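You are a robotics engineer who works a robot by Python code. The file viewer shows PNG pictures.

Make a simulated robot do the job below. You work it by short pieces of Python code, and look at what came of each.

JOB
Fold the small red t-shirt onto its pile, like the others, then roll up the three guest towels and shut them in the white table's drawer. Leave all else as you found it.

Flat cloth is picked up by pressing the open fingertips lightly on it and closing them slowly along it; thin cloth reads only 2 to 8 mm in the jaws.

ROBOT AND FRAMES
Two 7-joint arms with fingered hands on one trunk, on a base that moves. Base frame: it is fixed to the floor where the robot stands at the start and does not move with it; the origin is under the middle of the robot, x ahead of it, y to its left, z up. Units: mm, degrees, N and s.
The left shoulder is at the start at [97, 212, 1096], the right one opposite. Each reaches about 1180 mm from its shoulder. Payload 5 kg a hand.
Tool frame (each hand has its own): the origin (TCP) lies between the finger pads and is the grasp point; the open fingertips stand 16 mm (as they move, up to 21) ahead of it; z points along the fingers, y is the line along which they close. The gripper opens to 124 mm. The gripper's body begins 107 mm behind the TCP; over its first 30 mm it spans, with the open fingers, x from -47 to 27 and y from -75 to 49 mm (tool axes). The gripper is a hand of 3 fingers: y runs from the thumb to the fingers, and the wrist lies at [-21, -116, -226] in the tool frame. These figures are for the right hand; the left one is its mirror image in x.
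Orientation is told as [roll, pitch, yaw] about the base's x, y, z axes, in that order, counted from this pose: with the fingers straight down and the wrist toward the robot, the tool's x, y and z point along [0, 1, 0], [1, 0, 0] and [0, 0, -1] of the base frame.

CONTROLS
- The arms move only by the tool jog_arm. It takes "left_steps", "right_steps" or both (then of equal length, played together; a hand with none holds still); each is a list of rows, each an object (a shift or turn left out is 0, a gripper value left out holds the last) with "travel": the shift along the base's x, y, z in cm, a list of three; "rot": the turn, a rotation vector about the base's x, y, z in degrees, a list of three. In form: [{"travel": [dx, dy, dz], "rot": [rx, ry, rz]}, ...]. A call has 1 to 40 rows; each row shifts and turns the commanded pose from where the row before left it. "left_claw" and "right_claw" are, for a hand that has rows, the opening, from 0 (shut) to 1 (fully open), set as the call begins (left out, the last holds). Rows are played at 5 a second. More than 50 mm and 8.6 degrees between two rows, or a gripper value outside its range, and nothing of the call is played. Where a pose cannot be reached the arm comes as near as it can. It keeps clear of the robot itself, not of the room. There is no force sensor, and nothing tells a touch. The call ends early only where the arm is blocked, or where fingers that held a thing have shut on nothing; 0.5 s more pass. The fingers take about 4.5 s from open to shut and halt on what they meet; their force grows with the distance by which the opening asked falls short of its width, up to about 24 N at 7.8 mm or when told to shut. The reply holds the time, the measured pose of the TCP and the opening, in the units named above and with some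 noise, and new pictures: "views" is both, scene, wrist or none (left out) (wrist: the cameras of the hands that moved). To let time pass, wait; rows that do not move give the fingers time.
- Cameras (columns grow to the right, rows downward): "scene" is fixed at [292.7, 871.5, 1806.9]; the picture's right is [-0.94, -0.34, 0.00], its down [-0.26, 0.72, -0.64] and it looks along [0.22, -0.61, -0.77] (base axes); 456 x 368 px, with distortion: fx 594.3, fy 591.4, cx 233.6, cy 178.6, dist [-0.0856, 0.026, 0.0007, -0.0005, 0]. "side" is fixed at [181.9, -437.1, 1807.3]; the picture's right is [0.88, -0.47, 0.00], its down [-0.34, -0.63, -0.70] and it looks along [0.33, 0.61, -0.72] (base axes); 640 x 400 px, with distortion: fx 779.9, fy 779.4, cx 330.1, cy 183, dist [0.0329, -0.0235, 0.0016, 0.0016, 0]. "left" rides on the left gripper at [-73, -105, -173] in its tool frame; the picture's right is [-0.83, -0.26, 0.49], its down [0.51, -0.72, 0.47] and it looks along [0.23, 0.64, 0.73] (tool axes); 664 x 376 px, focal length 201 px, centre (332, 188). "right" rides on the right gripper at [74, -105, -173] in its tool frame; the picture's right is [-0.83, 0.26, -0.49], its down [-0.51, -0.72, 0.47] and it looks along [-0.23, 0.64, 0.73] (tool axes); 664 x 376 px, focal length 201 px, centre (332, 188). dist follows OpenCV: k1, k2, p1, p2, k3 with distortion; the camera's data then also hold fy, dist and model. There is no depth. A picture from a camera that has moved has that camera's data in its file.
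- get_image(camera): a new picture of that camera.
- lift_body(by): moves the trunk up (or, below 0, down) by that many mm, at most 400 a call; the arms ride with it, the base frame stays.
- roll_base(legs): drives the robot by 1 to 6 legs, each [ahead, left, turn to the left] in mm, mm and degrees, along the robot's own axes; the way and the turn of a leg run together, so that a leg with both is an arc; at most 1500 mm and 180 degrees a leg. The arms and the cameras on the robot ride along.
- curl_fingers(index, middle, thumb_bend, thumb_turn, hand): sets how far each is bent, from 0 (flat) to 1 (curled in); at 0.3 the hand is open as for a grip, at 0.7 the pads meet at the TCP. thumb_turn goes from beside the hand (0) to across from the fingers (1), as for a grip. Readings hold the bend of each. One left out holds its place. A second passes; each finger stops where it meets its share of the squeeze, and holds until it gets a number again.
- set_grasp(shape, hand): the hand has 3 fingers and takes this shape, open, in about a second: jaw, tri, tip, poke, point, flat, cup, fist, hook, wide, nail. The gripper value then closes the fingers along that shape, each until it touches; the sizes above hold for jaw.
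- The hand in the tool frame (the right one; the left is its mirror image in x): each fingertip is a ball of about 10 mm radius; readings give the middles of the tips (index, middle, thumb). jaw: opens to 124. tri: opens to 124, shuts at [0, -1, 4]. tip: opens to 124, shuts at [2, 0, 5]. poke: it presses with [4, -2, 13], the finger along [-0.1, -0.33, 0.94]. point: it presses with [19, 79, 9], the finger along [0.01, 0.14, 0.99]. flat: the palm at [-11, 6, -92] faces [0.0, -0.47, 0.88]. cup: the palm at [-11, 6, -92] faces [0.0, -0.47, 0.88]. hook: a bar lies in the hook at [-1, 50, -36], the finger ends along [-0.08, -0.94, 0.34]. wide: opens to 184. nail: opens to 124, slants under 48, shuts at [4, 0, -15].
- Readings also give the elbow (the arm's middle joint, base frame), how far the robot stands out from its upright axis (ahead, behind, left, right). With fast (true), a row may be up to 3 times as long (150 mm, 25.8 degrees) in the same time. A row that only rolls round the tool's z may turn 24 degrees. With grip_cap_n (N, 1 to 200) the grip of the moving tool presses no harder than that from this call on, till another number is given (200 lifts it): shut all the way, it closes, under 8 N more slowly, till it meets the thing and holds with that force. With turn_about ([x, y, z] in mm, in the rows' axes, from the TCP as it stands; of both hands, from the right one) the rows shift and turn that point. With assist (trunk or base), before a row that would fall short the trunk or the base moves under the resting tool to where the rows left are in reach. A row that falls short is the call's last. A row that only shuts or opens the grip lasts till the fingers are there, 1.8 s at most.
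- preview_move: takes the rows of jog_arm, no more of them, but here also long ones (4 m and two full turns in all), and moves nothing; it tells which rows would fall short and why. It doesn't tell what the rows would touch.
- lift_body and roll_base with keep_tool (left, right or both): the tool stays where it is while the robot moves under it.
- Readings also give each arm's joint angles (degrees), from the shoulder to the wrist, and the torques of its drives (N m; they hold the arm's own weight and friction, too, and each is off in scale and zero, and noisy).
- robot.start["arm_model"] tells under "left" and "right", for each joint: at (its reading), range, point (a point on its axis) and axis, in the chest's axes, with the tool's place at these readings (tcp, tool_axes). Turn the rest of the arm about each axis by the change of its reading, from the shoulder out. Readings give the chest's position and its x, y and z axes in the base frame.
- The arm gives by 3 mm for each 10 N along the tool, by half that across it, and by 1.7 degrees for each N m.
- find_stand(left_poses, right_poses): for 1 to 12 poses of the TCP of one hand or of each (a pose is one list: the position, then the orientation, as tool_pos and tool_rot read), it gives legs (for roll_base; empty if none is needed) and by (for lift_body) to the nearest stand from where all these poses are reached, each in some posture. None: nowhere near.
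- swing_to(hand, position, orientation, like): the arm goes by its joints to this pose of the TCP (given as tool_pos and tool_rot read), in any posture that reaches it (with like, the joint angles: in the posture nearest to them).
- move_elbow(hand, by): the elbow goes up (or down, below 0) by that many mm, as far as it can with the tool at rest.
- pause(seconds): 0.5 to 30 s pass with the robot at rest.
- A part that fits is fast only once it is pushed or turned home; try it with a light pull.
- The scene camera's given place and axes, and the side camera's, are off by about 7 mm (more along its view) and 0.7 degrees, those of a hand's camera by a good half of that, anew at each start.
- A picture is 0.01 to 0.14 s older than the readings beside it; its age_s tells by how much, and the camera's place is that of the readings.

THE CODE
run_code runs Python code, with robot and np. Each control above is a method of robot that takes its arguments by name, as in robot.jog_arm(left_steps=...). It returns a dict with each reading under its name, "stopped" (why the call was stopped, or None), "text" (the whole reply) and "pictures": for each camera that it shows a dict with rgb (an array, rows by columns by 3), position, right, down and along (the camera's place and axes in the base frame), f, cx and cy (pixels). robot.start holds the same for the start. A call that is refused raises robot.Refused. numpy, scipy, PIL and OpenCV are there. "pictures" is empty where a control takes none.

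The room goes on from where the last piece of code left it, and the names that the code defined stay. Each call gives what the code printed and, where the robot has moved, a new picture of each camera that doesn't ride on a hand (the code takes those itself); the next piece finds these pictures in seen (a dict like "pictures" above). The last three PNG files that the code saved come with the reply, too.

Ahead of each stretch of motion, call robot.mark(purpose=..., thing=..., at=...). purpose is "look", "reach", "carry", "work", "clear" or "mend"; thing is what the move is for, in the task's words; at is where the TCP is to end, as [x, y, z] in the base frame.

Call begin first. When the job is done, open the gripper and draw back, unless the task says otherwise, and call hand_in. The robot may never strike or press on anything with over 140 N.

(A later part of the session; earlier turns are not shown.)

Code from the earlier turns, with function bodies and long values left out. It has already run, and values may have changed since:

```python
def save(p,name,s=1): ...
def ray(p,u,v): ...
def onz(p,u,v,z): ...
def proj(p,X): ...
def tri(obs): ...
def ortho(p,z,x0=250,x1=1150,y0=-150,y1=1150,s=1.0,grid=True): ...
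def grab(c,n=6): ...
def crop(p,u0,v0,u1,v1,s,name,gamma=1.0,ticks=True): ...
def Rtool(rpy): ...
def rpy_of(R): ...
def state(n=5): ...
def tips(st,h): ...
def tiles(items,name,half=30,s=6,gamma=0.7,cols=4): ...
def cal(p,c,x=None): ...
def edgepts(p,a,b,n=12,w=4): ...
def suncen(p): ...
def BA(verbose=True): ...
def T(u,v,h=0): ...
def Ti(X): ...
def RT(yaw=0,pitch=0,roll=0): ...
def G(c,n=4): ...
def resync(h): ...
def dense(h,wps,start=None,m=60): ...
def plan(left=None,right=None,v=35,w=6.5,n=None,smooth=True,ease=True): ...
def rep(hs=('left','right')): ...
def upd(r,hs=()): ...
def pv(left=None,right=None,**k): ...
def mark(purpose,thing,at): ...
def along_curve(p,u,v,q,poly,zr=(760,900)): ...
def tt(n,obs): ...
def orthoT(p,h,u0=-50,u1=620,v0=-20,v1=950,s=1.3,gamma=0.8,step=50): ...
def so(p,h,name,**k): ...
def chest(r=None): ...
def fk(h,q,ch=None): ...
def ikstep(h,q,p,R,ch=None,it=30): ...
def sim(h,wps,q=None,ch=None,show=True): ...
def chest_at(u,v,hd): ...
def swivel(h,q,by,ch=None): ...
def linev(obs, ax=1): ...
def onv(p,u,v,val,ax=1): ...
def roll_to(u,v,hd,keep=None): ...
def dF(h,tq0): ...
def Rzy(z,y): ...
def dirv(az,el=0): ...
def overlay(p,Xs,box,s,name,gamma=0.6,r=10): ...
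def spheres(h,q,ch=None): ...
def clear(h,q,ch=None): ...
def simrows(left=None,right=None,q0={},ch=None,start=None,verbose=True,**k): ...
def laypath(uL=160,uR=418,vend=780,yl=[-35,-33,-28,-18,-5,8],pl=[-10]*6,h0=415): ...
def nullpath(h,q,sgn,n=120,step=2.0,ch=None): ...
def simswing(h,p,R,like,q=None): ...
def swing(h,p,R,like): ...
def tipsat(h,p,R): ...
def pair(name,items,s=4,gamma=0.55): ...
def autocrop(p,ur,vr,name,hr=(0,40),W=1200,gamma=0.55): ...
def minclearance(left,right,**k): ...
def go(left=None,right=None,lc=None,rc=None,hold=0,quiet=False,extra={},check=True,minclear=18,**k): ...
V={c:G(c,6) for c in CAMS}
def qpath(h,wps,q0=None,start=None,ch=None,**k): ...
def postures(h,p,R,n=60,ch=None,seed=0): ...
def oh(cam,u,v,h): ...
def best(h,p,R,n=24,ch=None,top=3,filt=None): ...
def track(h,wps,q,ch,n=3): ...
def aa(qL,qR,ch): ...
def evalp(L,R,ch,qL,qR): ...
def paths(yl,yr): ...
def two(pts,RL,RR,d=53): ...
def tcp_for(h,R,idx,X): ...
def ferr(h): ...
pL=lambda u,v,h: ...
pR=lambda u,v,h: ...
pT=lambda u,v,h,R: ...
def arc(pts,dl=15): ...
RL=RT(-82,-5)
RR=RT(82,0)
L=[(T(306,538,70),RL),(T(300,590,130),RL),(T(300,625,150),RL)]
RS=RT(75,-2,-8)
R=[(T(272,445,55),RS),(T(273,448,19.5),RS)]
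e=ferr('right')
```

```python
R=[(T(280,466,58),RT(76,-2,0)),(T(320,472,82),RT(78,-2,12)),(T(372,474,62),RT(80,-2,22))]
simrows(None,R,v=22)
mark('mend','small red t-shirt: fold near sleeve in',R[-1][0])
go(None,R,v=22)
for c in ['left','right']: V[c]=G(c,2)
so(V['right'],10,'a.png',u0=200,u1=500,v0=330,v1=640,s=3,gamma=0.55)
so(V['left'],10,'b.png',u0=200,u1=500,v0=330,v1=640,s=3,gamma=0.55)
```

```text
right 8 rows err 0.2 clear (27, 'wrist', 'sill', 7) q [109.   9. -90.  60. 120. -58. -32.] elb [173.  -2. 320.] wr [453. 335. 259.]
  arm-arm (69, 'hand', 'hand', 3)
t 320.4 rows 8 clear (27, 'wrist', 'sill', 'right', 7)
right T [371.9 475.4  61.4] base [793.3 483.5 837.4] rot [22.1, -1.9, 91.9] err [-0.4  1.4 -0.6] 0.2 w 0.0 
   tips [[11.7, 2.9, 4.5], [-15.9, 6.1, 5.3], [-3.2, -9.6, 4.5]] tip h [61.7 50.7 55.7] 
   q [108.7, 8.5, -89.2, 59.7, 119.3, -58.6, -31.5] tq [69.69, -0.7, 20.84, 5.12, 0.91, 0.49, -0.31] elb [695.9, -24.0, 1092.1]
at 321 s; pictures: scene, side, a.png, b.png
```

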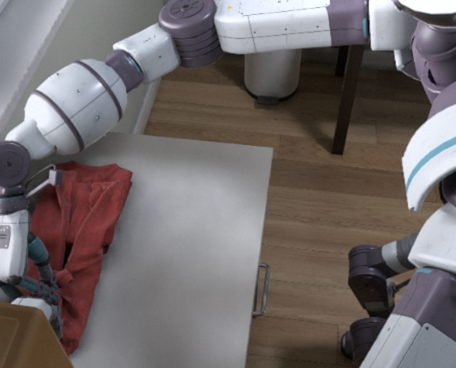

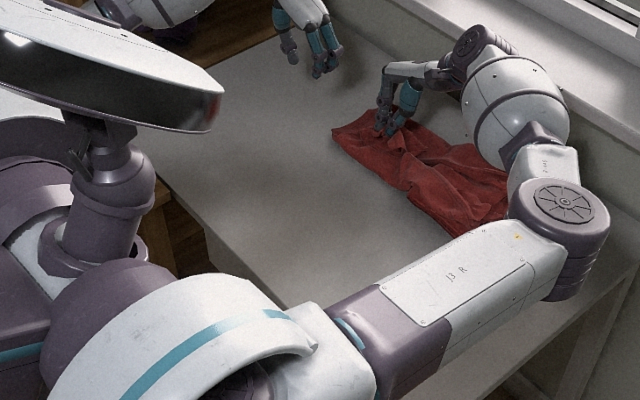

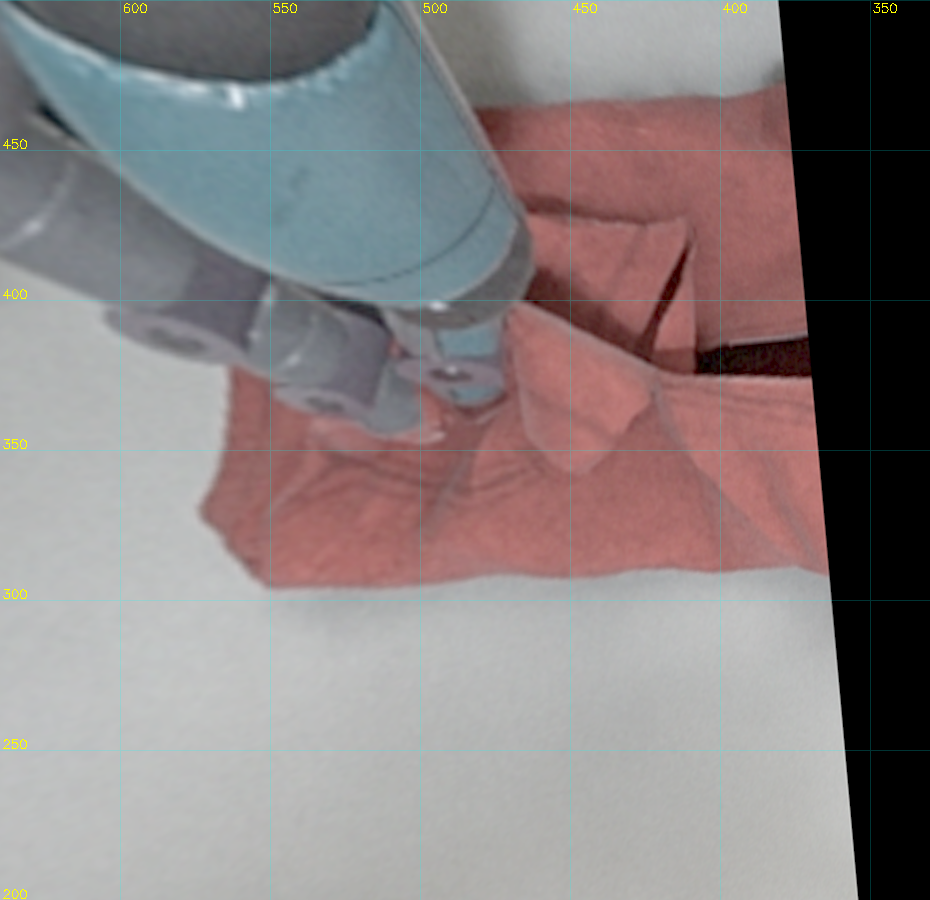

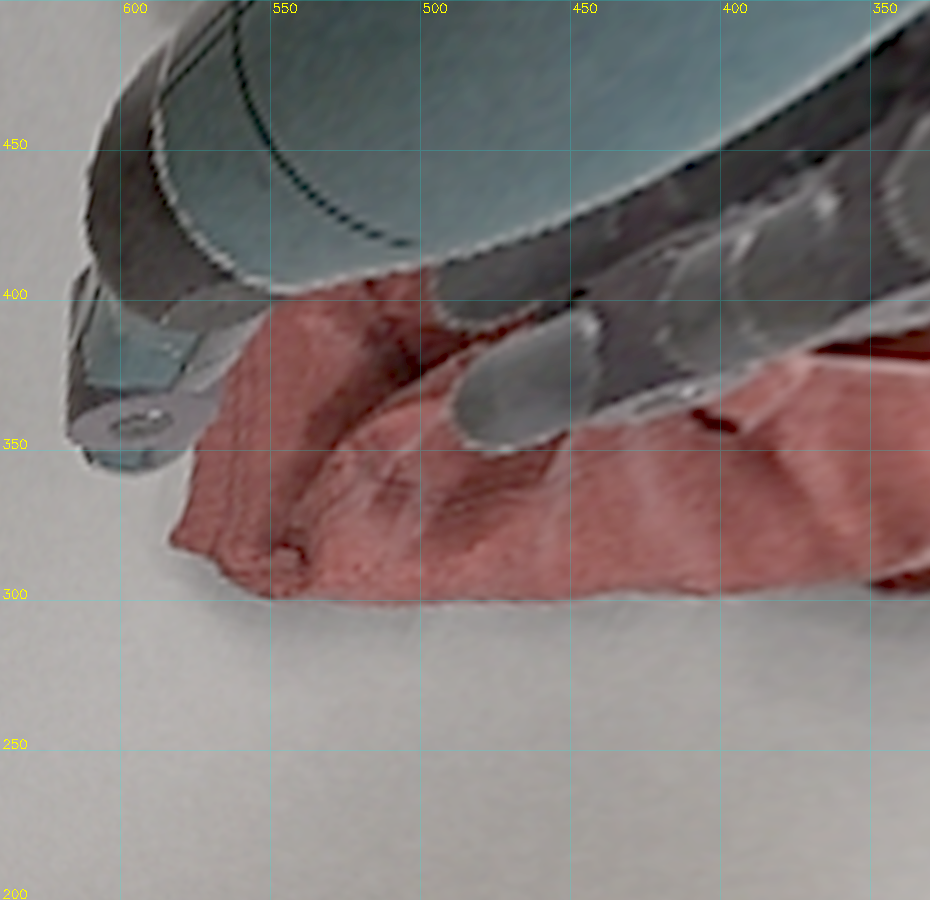

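```python
go(None,[(T(389,475,43),RT(80,-2,20))],v=14,quiet=True)
mark('clear','small red t-shirt: let the sleeve go',T(389,470,46))
go(None,[(T(390,468,44),RT(80,-2,20))],rc=0.34,n=4,hold=3,quiet=True)
RL=RT(-84,-3);RR=RT(84,0)
L=[(T(302,600,140),RT(-83,-4)),(T(308,540,100),RL)]
R=[(T(405,485,90),RT(82,-1,10)),(T(435,520,100),RR)]
simrows(L,R,v=28)
mark('reach','small red t-shirt (shoulders)',R[-1][0])
go(L,R,v=28,lc=0.34,rc=0.3)
for c in ['left','right','side']: V[c]=G(c,3)
so(V['right'],10,'a.png',u0=250,u1=500,v0=380,v1=640,s=4,gamma=0.55)
so(V['left'],10,'b.png',u0=250,u1=500,v0=380,v1=640,s=4,gamma=0.55)
autocrop(V['side'],(280,500),(330,620),'c.png',hr=(0,60))
```

```text
too close (11, 'wrist', 'sill', 'right', 3)
Traceback (most recent call last):
  File "code142", line 1, in <module>
    go(None,[(T(389,475,43),RT(80,-2,20))],v=14,quiet=True)
    ~~^^^^^^^^^^^^^^^^^^^^^^^^^^^^^^^^^^^^^^^^^^^^^^^^^^^^^
  File "code73", line 16, in go
    if mc[0]<minclear: print('too close',mc);raise RuntimeError('clearance')
                                             ^^^^^^^^^^^^^^^^^^^^^^^^^^^^^^^
RuntimeError: clearance
at 321 s; pictures: none, as the robot has not moved
```

```python
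go(None,[(T(389,475,42),RT(80,-2,12))],v=14,quiet=True)
mark('clear','small red t-shirt: let the sleeve go',T(389,470,46))
go(None,[(T(390,468,43),RT(80,-2,12))],rc=0.34,n=4,hold=3,quiet=True)
RL=RT(-84,-3);RR=RT(84,0)
L=[(T(302,600,140),RT(-83,-4)),(T(308,540,100),RL)]
R=[(T(405,485,90),RT(82,-1,6)),(T(435,520,100),RR)]
simrows(L,R,v=28)
mark('reach','small red t-shirt (shoulders)',R[-1][0])
go(L,R,v=28,lc=0.34,rc=0.3)
for c in ['left','right','side']: V[c]=G(c,3)
so(V['right'],10,'a.png',u0=250,u1=500,v0=380,v1=640,s=4,gamma=0.55)
so(V['left'],10,'b.png',u0=250,u1=500,v0=380,v1=640,s=4,gamma=0.55)
autocrop(V['side'],(280,500),(330,620),'c.png',hr=(0,60))
```

```text
left 6 rows err 0.2 clear (37, 'fore', 'board1', 0) q [ 74.  49. -33.  93.  96. -87. -58.] elb [-92. 795. 200.] wr [316. 669. 319.]
right 6 rows err 0.2 clear (50, 'wrist', 'sill', 0) q [116.   2. -94.  57. 108. -52. -34.] elb [179.  51. 373.] wr [444. 403. 326.]
  arm-arm (46, 'hand', 'hand', 5)
STOPPED: stopped in row 5 (right hand): the held thing left the tool; the commanded pose is now the measured one
time: 325.3
left_tool_pos: [710.6, 555.2, 891.7]
left_tool_rot: [-0.2, -3.1, -71.7]
left_width: 42.8
left_shape: jaw
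left_bend: [0.57, 0.56, 0.56, 1.0]
left_fingertips: [[-7.6, 31.1, 4.9], [16.0, 31.1, 4.9], [-0.1, -32.0, 4.6]]
left_joint angles: [74.7, 50.8, -31.5, 92.5, 97.8, -88.9, -58.4]
left_joint torques: [29.03, 13.01, 21.38, 7.7, 1.34, 0.66, 0.12]
left_elbow: [267.0, 708.0, 985.1]
right_tool_pos: [838.7, 527.0, 873.4]
right_tool_rot: [2.1, -0.2, 95.1]
right_width: 35.0
right_shape: jaw
right_bend: [0.58, 0.58, 0.59, 1.0]
right_fingertips: [[9.3, 28.2, 5.5], [-16.6, 27.6, 4.6], [0.8, -28.5, 4.9]]
right_joint angles: [115.6, 4.3, -93.9, 59.4, 108.8, -51.7, -32.4]
right_joint torques: [69.36, 2.0, 20.94, 2.32, 0.51, 0.84, -0.27]
right_elbow: [695.9, 12.0, 1147.2]
left joints allow a turn about the tool's z of: [130.0, -210.0]
right joints allow a turn about the tool's z of: [130.0, -40.0]
trunk travel left (down, up): [-386.0, 177.0]
robot x, y, heading: [108.0, 73.6, 15.2]
stands out: [900.0, 280.0, 660.0, 290.0]
chest position: [163.9, 89.9, 1201.6]
chest axes: [[0.8315, 0.2223, -0.5091], [-0.2583, 0.9661, -0.0002], [0.4918, 0.1317, 0.8607]]
stopped in row 5 (right hand): the held thing left the tool; the commanded pose is now the measured one
NOTE ['stopped in row 5 (right hand): the held thing left the tool; the commanded pose is now the measured one']
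left T [305.6 562.6 115.7] base [710.6 555.2 891.7] rot [-0.2, -3.1, -71.7] err [0. 0. 0.] 0.0 w 42.8 
   tips [[-7.6, 31.1, 4.9], [16.0, 31.1, 4.9], [-0.1, -32.0, 4.6]] tip h [112.5 112.4 109.4] 
   q [74.7, 50.8, -31.5, 92.5, 97.8, -88.9, -58.4] tq [29.03, 13.01, 21.38, 7.7, 1.34, 0.66, 0.12] elb [267.0, 708.0, 985.1]
right T [425.2 508.7  97.4] base [838.7 527.  873.4] rot [2.1, -0.2, 95.1] err [0. 0. 0.] 0.0 w 35.0 
   tips [[9.3, 28.2, 5.5], [-16.6, 27.6, 4.6], [0.8, -28.5, 4.9]] tip h [92.3 92.3 92.4] 
   q [115.6, 4.3, -93.9, 59.4, 108.8, -51.7, -32.4] tq [69.36, 2.0, 20.94, 2.32, 0.51, 0.84, -0.27] elb [695.9, 12.0, 1147.2]
Traceback (most recent call last):
  File "code143", line 9, in <module>
    go(L,R,v=28,lc=0.34,rc=0.3)
    ~~^^^^^^^^^^^^^^^^^^^^^^^^^
  File "code73", line 32, in go
    rep(list(e));raise RuntimeError('stopped')
                 ^^^^^^^^^^^^^^^^^^^^^^^^^^^^^
RuntimeError: stopped
at 325 s; pictures: scene, side
```

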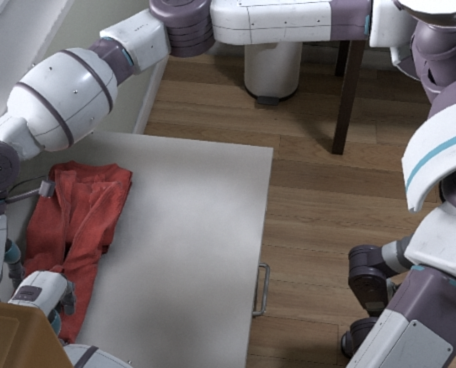

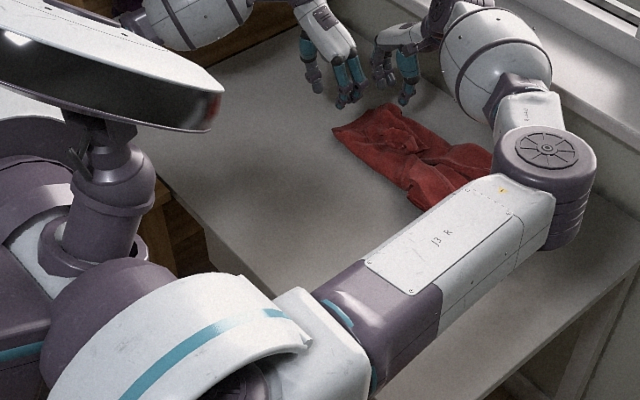

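```python
for c in ['left','right','side']: V[c]=G(c,3)
so(V['right'],10,'a.png',u0=250,u1=500,v0=380,v1=640,s=4,gamma=0.55)
so(V['left'],10,'b.png',u0=250,u1=500,v0=380,v1=640,s=4,gamma=0.55)
autocrop(V['side'],(280,500),(330,620),'c.png',hr=(0,60))
```

```text
at 325 s; pictures: a.png, b.png, c.png
```

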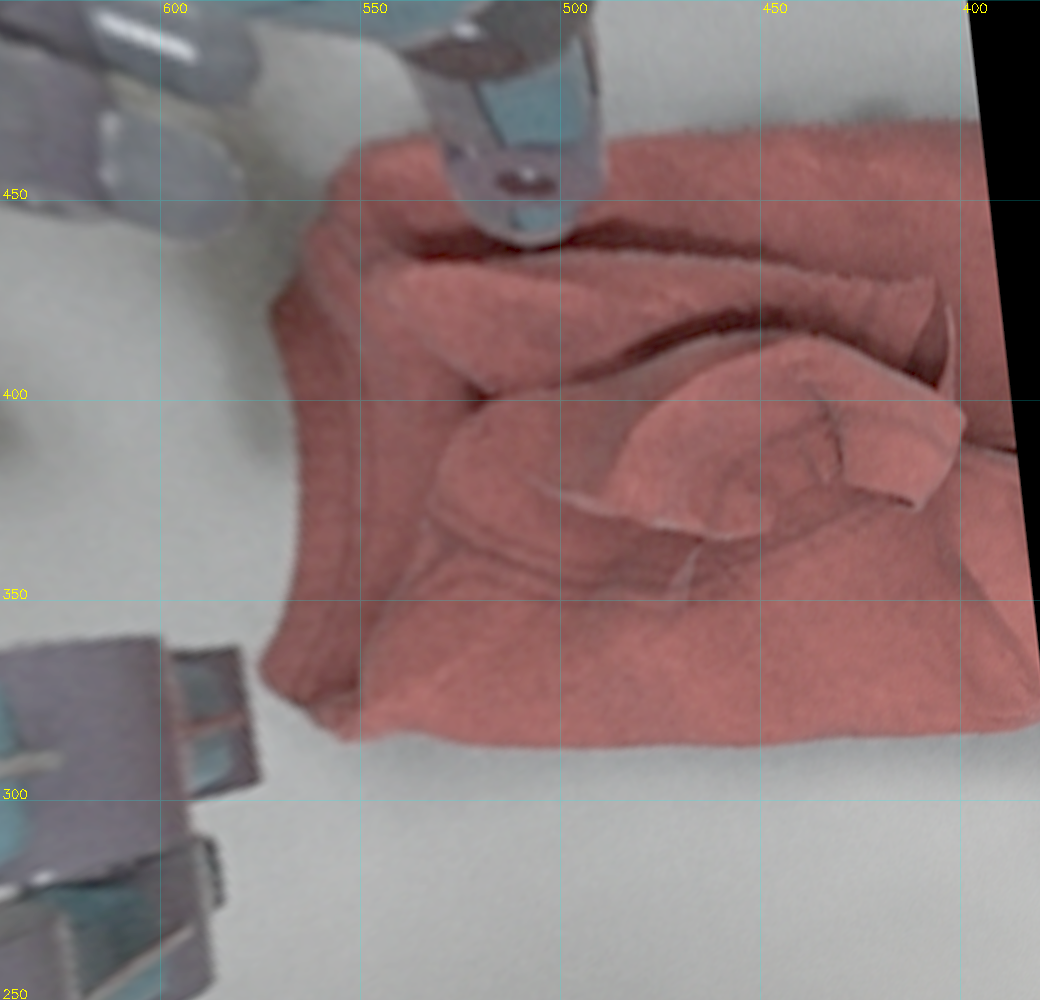

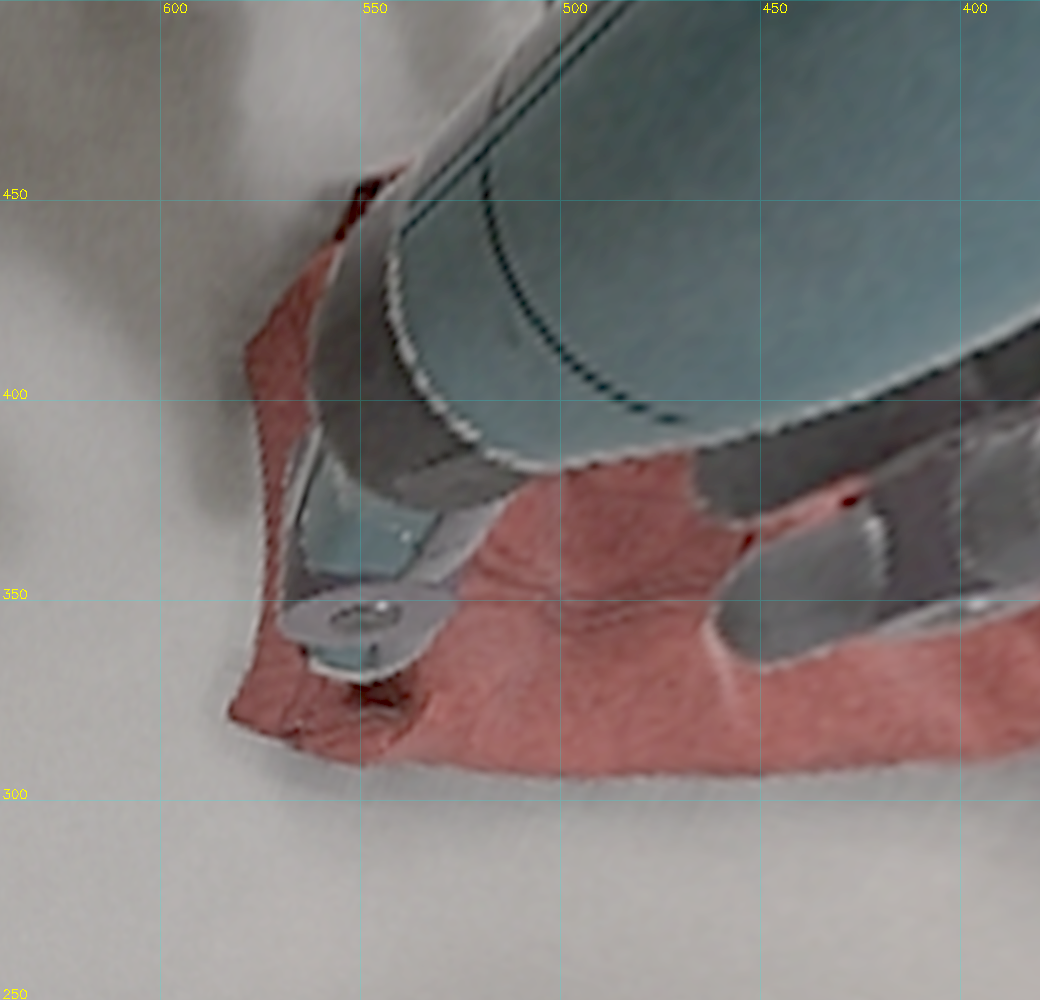

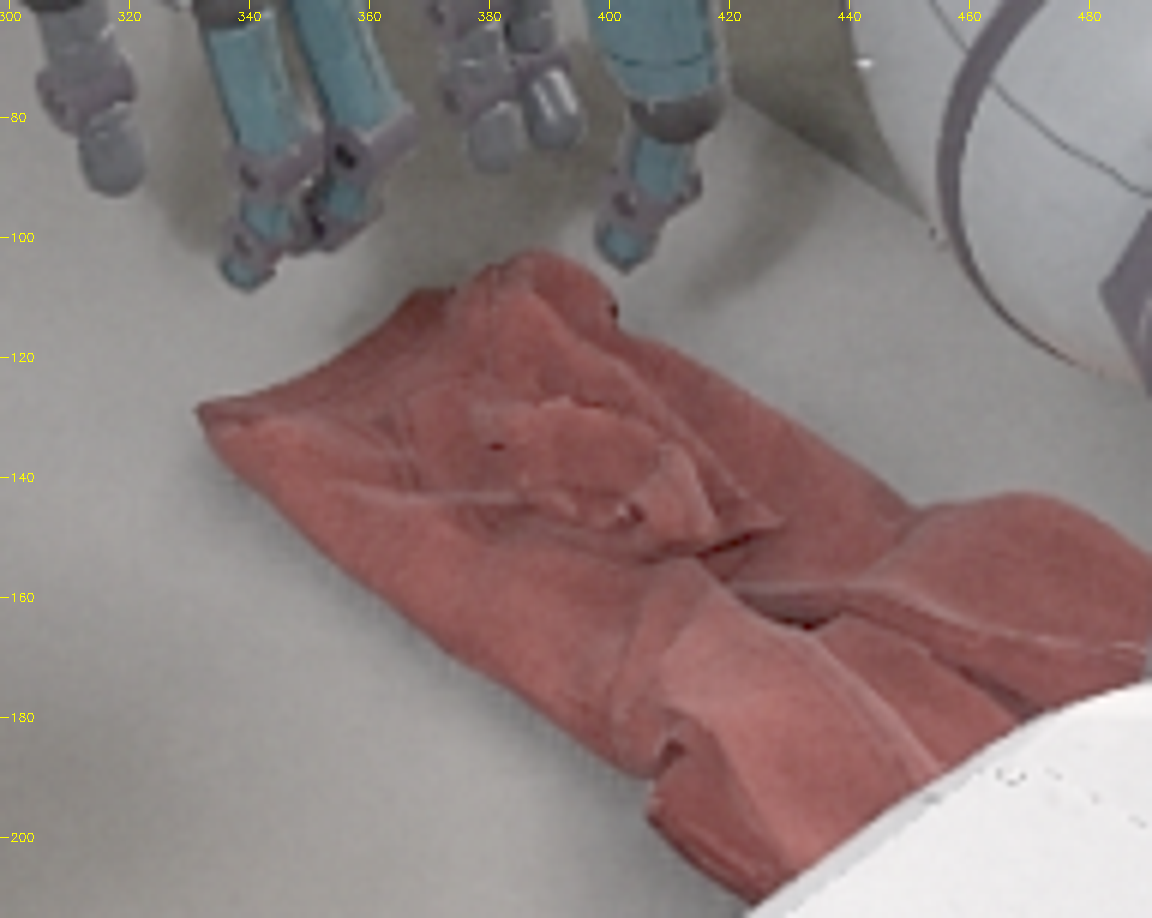

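```python
RL=RT(-84,-5.5);RR=RT(89,2,-4)
L=[(T(322,536,58),RL),(T(325,531,18.5),RL)];R=[(T(439,524,56),RR),(T(441,527,21.5),RR)]
simrows(L,R,v=24)
mark('reach','small red t-shirt (shoulders)',R[-1][0])
go(L,R,lc=0.35,rc=0.31,v=24,hold=1)
print(ferr('left'),ferr('right'))
for c in ['left','right']: V[c]=G(c,2)
pair('a.png',[(V['left'],(240,120,440,320)),(V['right'],(230,120,430,320))],s=4)
```

```text
left 6 rows err 0.1 clear (41, 'elbow', 'towels', 5) q [ 70.  46. -34.  87.  95. -83. -65.] elb [-94. 774. 166.] wr [332. 669. 232.]
right 6 rows err 0.1 clear (31, 'wrist', 'sill', 5) q [111.  -1. -95.  51. 106. -50. -44.] elb [171.  80. 332.] wr [445. 419. 252.]
  arm-arm (26, 'hand', 'hand', 4)
t 327.1 rows 7 clear (31, 'wrist', 'sill', 'right', 5)
left T [324.2 531.2  20.9] base [735.2 528.3 796.9] rot [0.0, -5.5, -72.3] err [-0.8  0.   2.4] 0.1 w 44.0 
   tips [[-7.6, 31.1, 4.9], [16.7, 32.2, 5.7], [-0.1, -32.2, 3.0]] tip h [19.  18.3 14.8] 
   q [70.1, 45.7, -33.3, 87.0, 94.4, -83.4, -64.8] tq [28.23, 12.95, 17.2, 8.74, 0.89, 0.4, 0.08] elb [277.0, 679.1, 941.0]
right T [440.6 526.8  23.6] base [850.  547.9 799.6] rot [-4.0, 2.0, 100.7] err [-0.4 -0.3  2.1] 0.1 w 37.2 
   tips [[9.3, 28.7, 5.1], [-15.8, 29.2, 5.6], [-0.1, -30.1, 4.1]] tip h [16.9 18.1 20.6] 
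   q [111.1, -1.2, -95.4, 50.6, 106.3, -49.8, -43.5] tq [66.32, -0.34, 16.56, 2.19, 0.17, 0.59, -0.25] elb [676.9, 55.0, 1109.1]
2.3999999999999773 2.1000000000000227
at 327 s; pictures: scene, side, a.png
```

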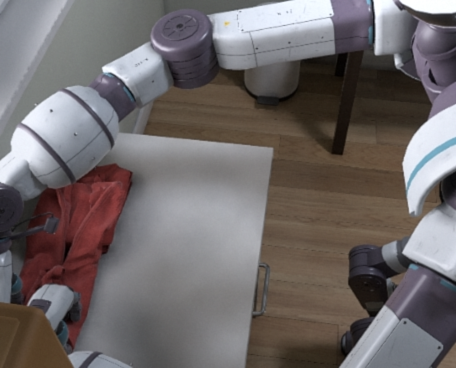

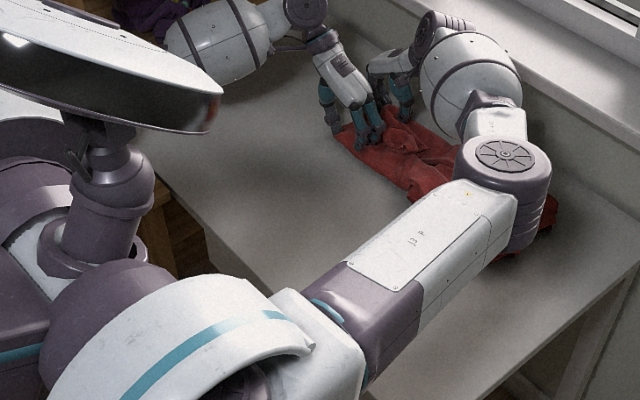

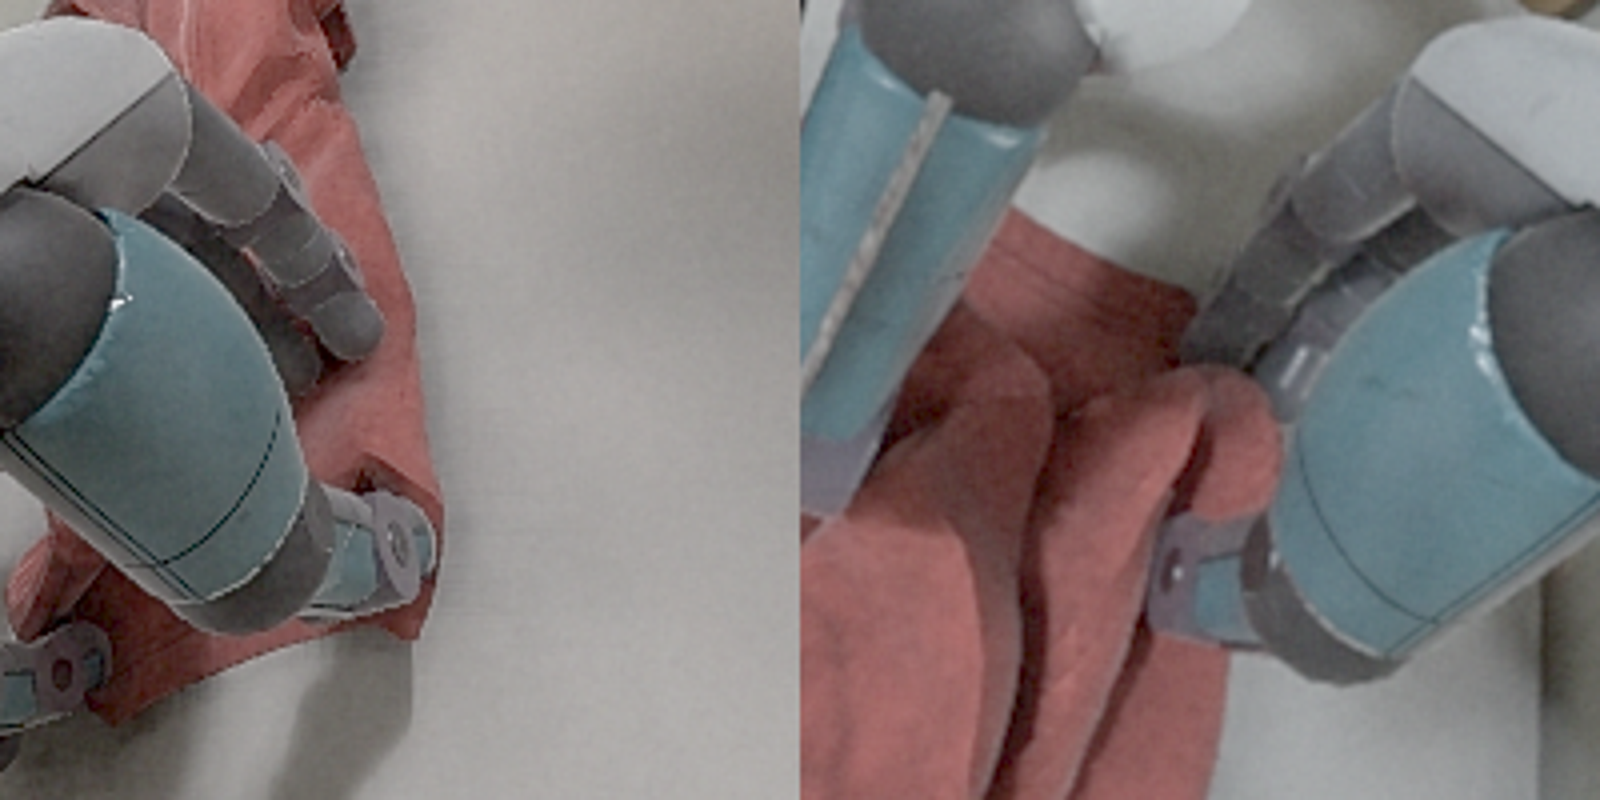

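```python
mark('work','small red t-shirt: fold neck half over the hem',T(447,195,93))
go([(T(326,519,17.8),RL)],[(T(441,516,21.3),RR)],lc=0,rc=0,n=7,hold=3,ease=False)
go([(T(326,515,58),RL)],[(T(441,513,61),RR)],v=18)
for c in ['left','right','side']: V[c]=G(c,2)
pair('a.png',[(V['left'],(240,120,440,320)),(V['right'],(200,120,400,320))],s=4)
autocrop(V['side'],(280,500),(380,620),'b.png',hr=(0,90))
```

```text
t 329.9 rows 10 clear (31, 'wrist', 'sill', 'right', 0)
left T [325.5 519.5  20.3] base [738.9 517.1 796.3] rot [0.1, -5.6, -72.2] err [-0.6  0.4  2.5] 0.1 w 1.6 
   tips [[-8.0, 6.0, 4.7], [15.2, 6.3, 5.3], [0.2, -17.0, 2.5]] tip h [16.2 15.7 16.2] 
   q [70.2, 45.0, -33.6, 87.5, 93.9, -82.9, -63.9] tq [28.28, 12.01, 17.66, 8.99, 1.04, 0.12, 0.1] elb [280.9, 674.9, 938.0]
right T [440.1 516.3  23.9] base [851.7 537.5 799.9] rot [-4.0, 2.1, 100.6] err [-0.9  0.1  2.6] 0.3 w 0.0 
   tips [[6.1, 5.9, 6.5], [-16.0, 4.2, 4.6], [0.2, -13.6, 5.0]] tip h [16.8 20.3 19.4] 
   q [111.2, 0.2, -95.4, 52.5, 105.8, -49.7, -42.9] tq [65.08, -0.04, 16.42, 2.78, 0.35, 0.5, -0.33] elb [682.1, 43.9, 1108.9]
t 331.8 rows 4 clear (35, 'wrist', 'sill', 'right', 0)
left T [325.9 514.8  58. ] base [740.2 512.6 834. ] rot [-0.1, -5.6, -72.2] err [-0.1 -0.2  0. ] 0.1 w 0.0 
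   tips [[-7.1, 4.4, 5.1], [15.2, 3.5, 4.7], [1.7, -14.1, 2.9]] tip h [53.4 53.6 53.7] 
   q [72.3, 45.3, -32.9, 89.4, 94.6, -84.9, -60.7] tq [31.39, 11.95, 20.37, 9.91, 1.4, 0.45, 0.21] elb [288.2, 680.0, 948.9]
right T [440.4 512.2  61.7] base [852.8 533.6 837.7] rot [-4.0, 2.1, 100.7] err [-0.5 -0.9  0.7] 0.2 w 0.0 
   tips [[10.3, 6.1, 7.0], [-16.6, 1.8, 5.2], [1.3, -13.1, 3.8]] tip h [53.8 57.6 58.3] 
   q [113.8, 1.6, -94.9, 55.2, 106.2, -51.2, -40.8] tq [71.63, 0.77, 20.65, 2.52, 0.42, 0.75, -0.22] elb [687.9, 34.1, 1131.0]
at 332 s; pictures: scene, side, a.png, b.png
```

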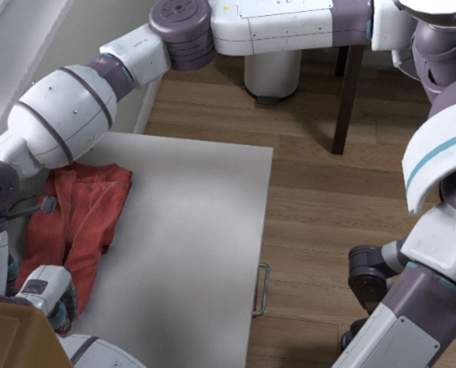

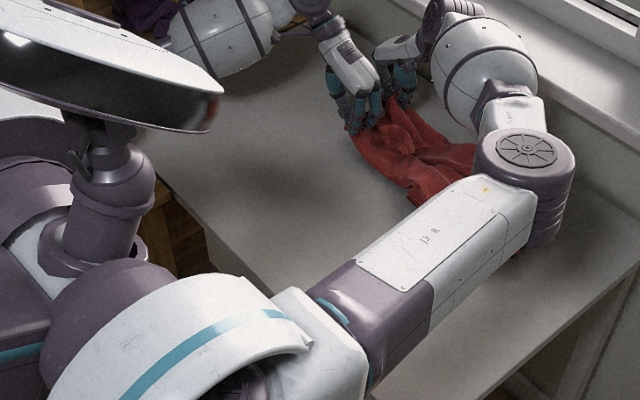

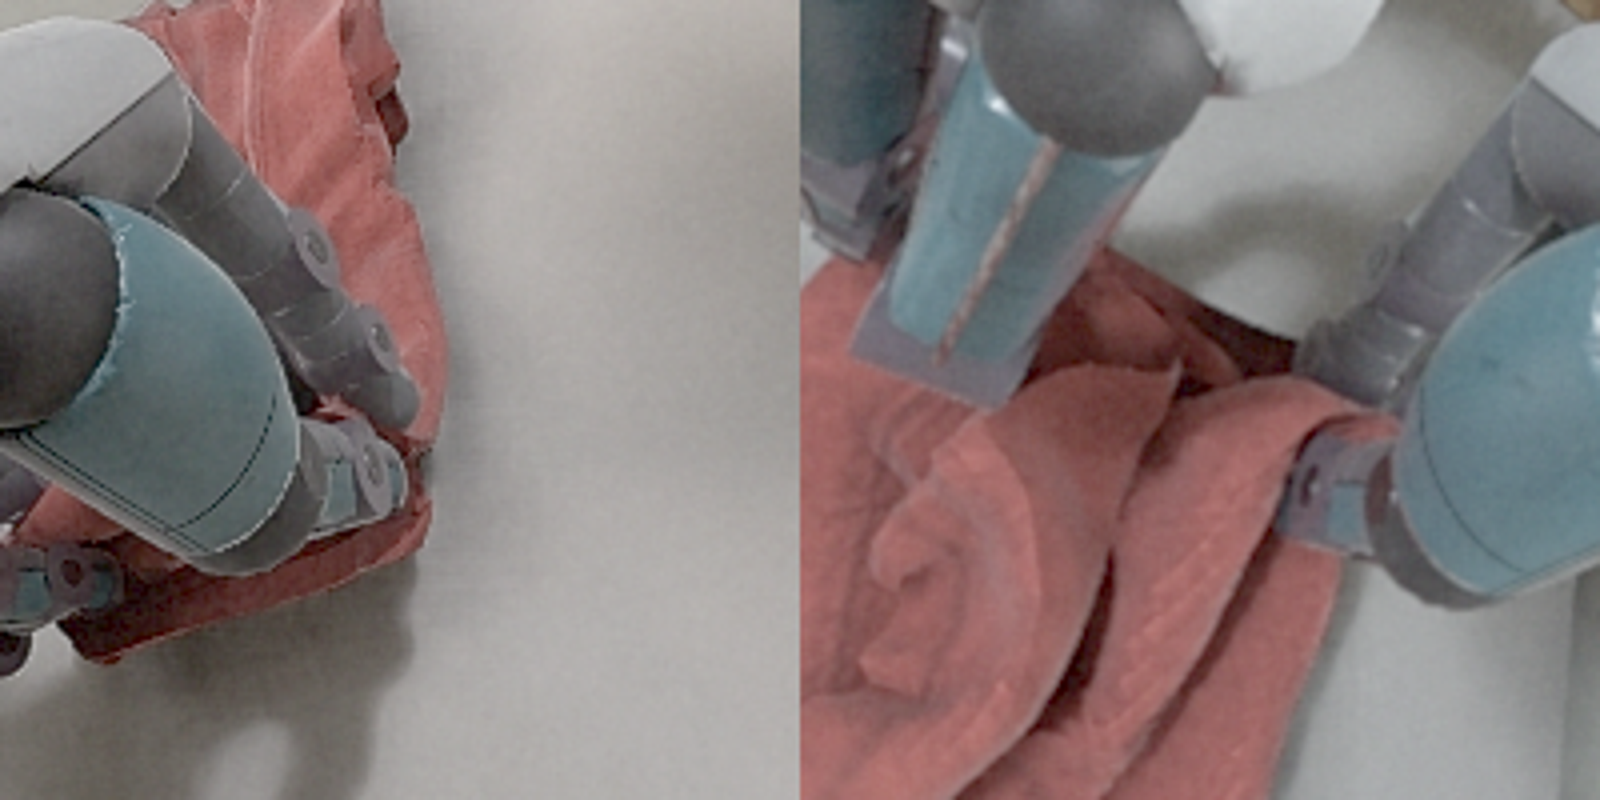

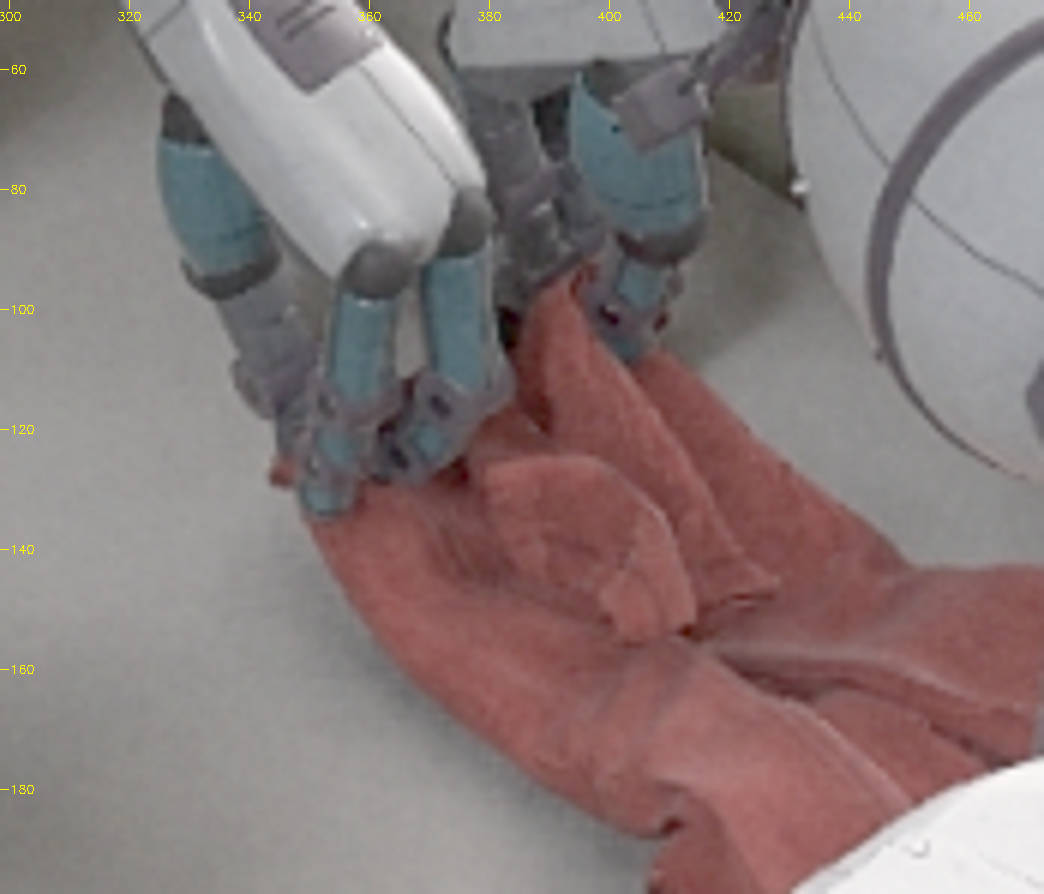

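```python
def arc(pts):
    L=[];R=[]
    for v,h,f in pts:
        L.append((T(326+6*f,v+1,h-1),RT(-84,-5.5+20*f)));R.append((T(441+9*f,v,h+1.5),RT(89-5*f,2-18*f,-4+4*f)))
    return L,R
A2=[(492,118,.1),(450,172,.25),(392,206,.4),(314,210,.6),(243,177,.8),(206,132,1)]
q,st=simrows(*arc(A2),v=26);simrows(*arc([(197,92,1)]),q0=q,start=st)
go(*arc(A2),v=26)
for c in ['left','right','side','scene']: V[c]=G(c,3)
crop(V['side'],400,120,570,270,7,'a.png',0.6)
so(V['left'],65,'b.png',u0=250,u1=530,v0=100,v1=400,s=3,gamma=0.6)
so(V['right'],45,'c.png',u0=250,u1=530,v0=80,v1=430,s=3,gamma=0.6)
```

```text
left 18 rows err 0.1 clear (52, 'elbow', 'towels', 0) q [ 93.  20. -55.  92.  73. -93. -26.] elb [ 89. 587. 218.] wr [347. 265. 378.]
right 18 rows err 0.1 clear (51, 'hand', 'sill', 17) q [108.  39. -81.  79. 122. -53. -56.] elb [ 104. -242.  331.] wr [453.  31. 318.]
  arm-arm (25, 'hand', 'hand', 0)
left 2 rows err 0.0 clear (117, 'elbow', 'table', 1) q [ 90.  19. -57.  91.  71. -91. -27.] elb [ 82. 582. 200.] wr [347. 256. 338.]
right 2 rows err 0.0 clear (40, 'wrist', 'sill', 1) q [105.  39. -81.  78. 122. -52. -60.] elb [  99. -242.  312.] wr [453.  22. 278.]
  arm-arm (28, 'hand', 'hand', 0)
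t 336.2 rows 18 clear (51, 'hand', 'sill', 'right', 17)
left T [331.8 206.9 131.1] base [809.2 212.5 907.1] rot [-0.1, 14.6, -72.1] err [-0.2 -0.1  0.1] 0.2 w 0.0 
   tips [[-10.5, 2.8, 4.9], [14.3, 4.1, 5.9], [3.0, -13.6, 3.8]] tip h [125.7 124.3 130.8] 
   q [92.6, 19.6, -55.0, 92.4, 73.0, -93.3, -25.8] tq [36.92, -1.47, 20.97, 8.32, 0.72, 0.64, 0.04] elb [493.1, 534.1, 995.0]
right T [449.1 205.9 134.2] base [924.2 235.6 910.2] rot [0.0, -16.1, 96.1] err [-0.9 -0.2  0.7] 0.3 w 0.0 
   tips [[10.3, 6.1, 7.0], [-16.5, 3.2, 4.8], [1.0, -12.1, 4.2]] tip h [129.2 130.5 126.8] 
   q [107.5, 38.7, -80.7, 78.9, 121.8, -52.6, -56.7] tq [62.87, 7.5, 24.14, 4.31, 0.84, 0.71, -0.22] elb [678.1, -273.0, 1108.1]
at 336 s; pictures: scene, side, a.png, b.png, c.png
```

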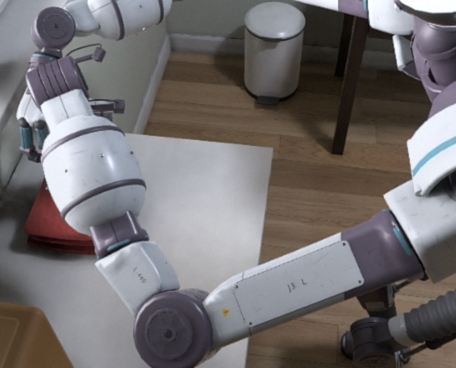

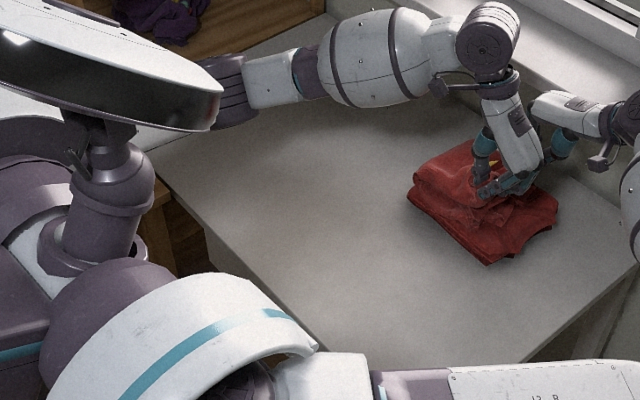

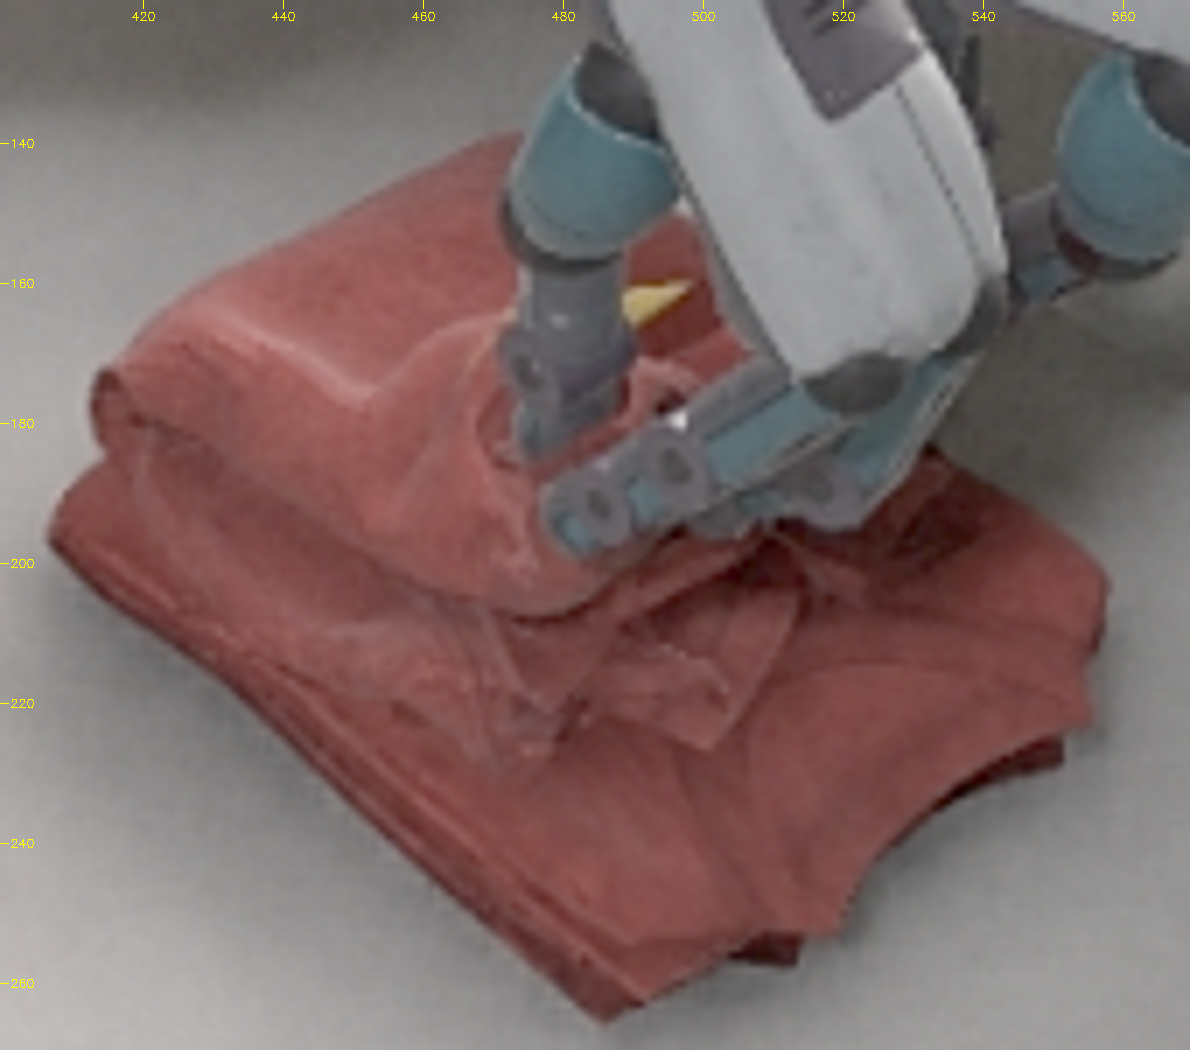

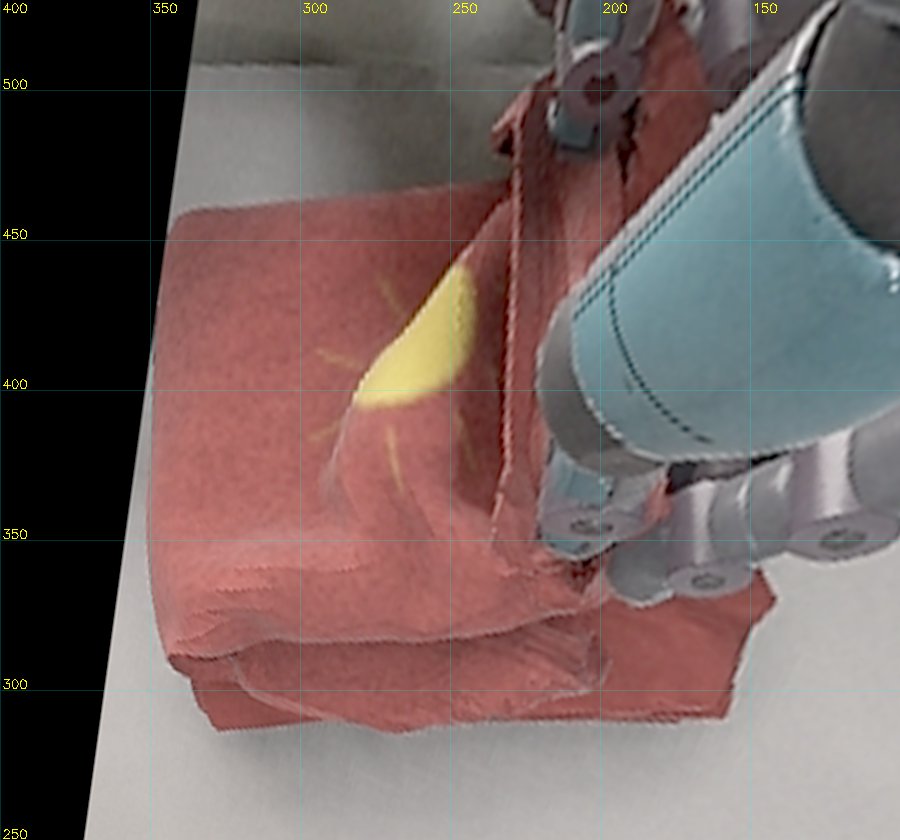

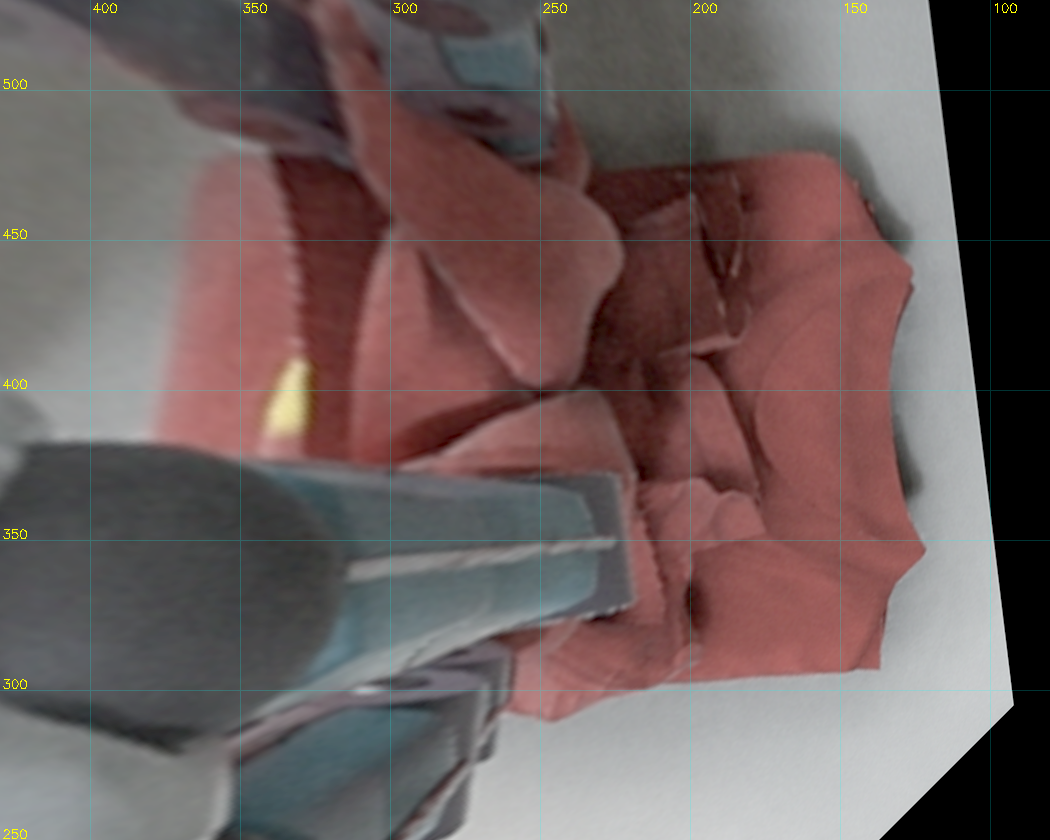

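```python
RL=RT(-84,18);RR=RT(83,-19)
L=[(T(331,193,112),RL),(T(330,186,93),RL)];R=[(T(450,199,114),RR),(T(450,194,95),RR)]
simrows(L,R,v=14)
go(L,R,v=14,hold=1);print(ferr('left'),ferr('right'))
for c in ['left','right','side']: V[c]=G(c,3)
crop(V['side'],400,120,570,270,7,'a.png',0.6)
so(V['left'],65,'b.png',u0=250,u1=530,v0=100,v1=400,s=3,gamma=0.6)
so(V['right'],55,'c.png',u0=250,u1=530,v0=80,v1=430,s=3,gamma=0.6)
```

```text
left 5 rows err 0.2 clear (127, 'elbow', 'table', 4) q [ 92.  17. -59.  90.  69. -93. -25.] elb [ 92. 565. 210.] wr [347. 228. 343.]
right 5 rows err 0.2 clear (38, 'wrist', 'sill', 4) q [103.  40. -79.  78. 124. -50. -62.] elb [  91. -250.  304.] wr [449.  10. 270.]
  arm-arm (27, 'hand', 'hand', 0)
t 337.7 rows 6 clear (38, 'wrist', 'sill', 'right', 4)
left T [330.5 186.4  94.1] base [812.1 192.1 870.1] rot [0.3, 18.0, -72.1] err [0.4 0.4 1.1] 0.3 w 0.0 
   tips [[-10.5, 2.8, 4.9], [14.3, 4.1, 5.9], [3.0, -13.6, 3.8]] tip h [88.5 87.3 94.7] 
   q [91.9, 17.1, -58.4, 90.4, 69.2, -92.8, -25.2] tq [36.83, -2.28, 20.63, 8.79, 0.64, 0.61, 0.15] elb [500.8, 513.9, 985.0]
right T [449.7 194.   95.4] base [927.2 224.  871.4] rot [-0.2, -19.2, 94.9] err [-0.3 -0.1  0.4] 0.3 w 0.0 
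   tips [[10.3, 6.1, 7.0], [-16.5, 3.2, 4.8], [1.0, -12.1, 4.2]] tip h [90.8 92.  87.5] 
   q [102.1, 39.9, -77.8, 78.4, 122.9, -50.2, -61.3] tq [61.4, 8.21, 24.31, 5.61, 0.96, 0.66, -0.14] elb [666.1, -285.1, 1075.9]
1.1000000000000227 0.39999999999997726
at 341 s; pictures: scene, side, a.png, b.png, c.png
```

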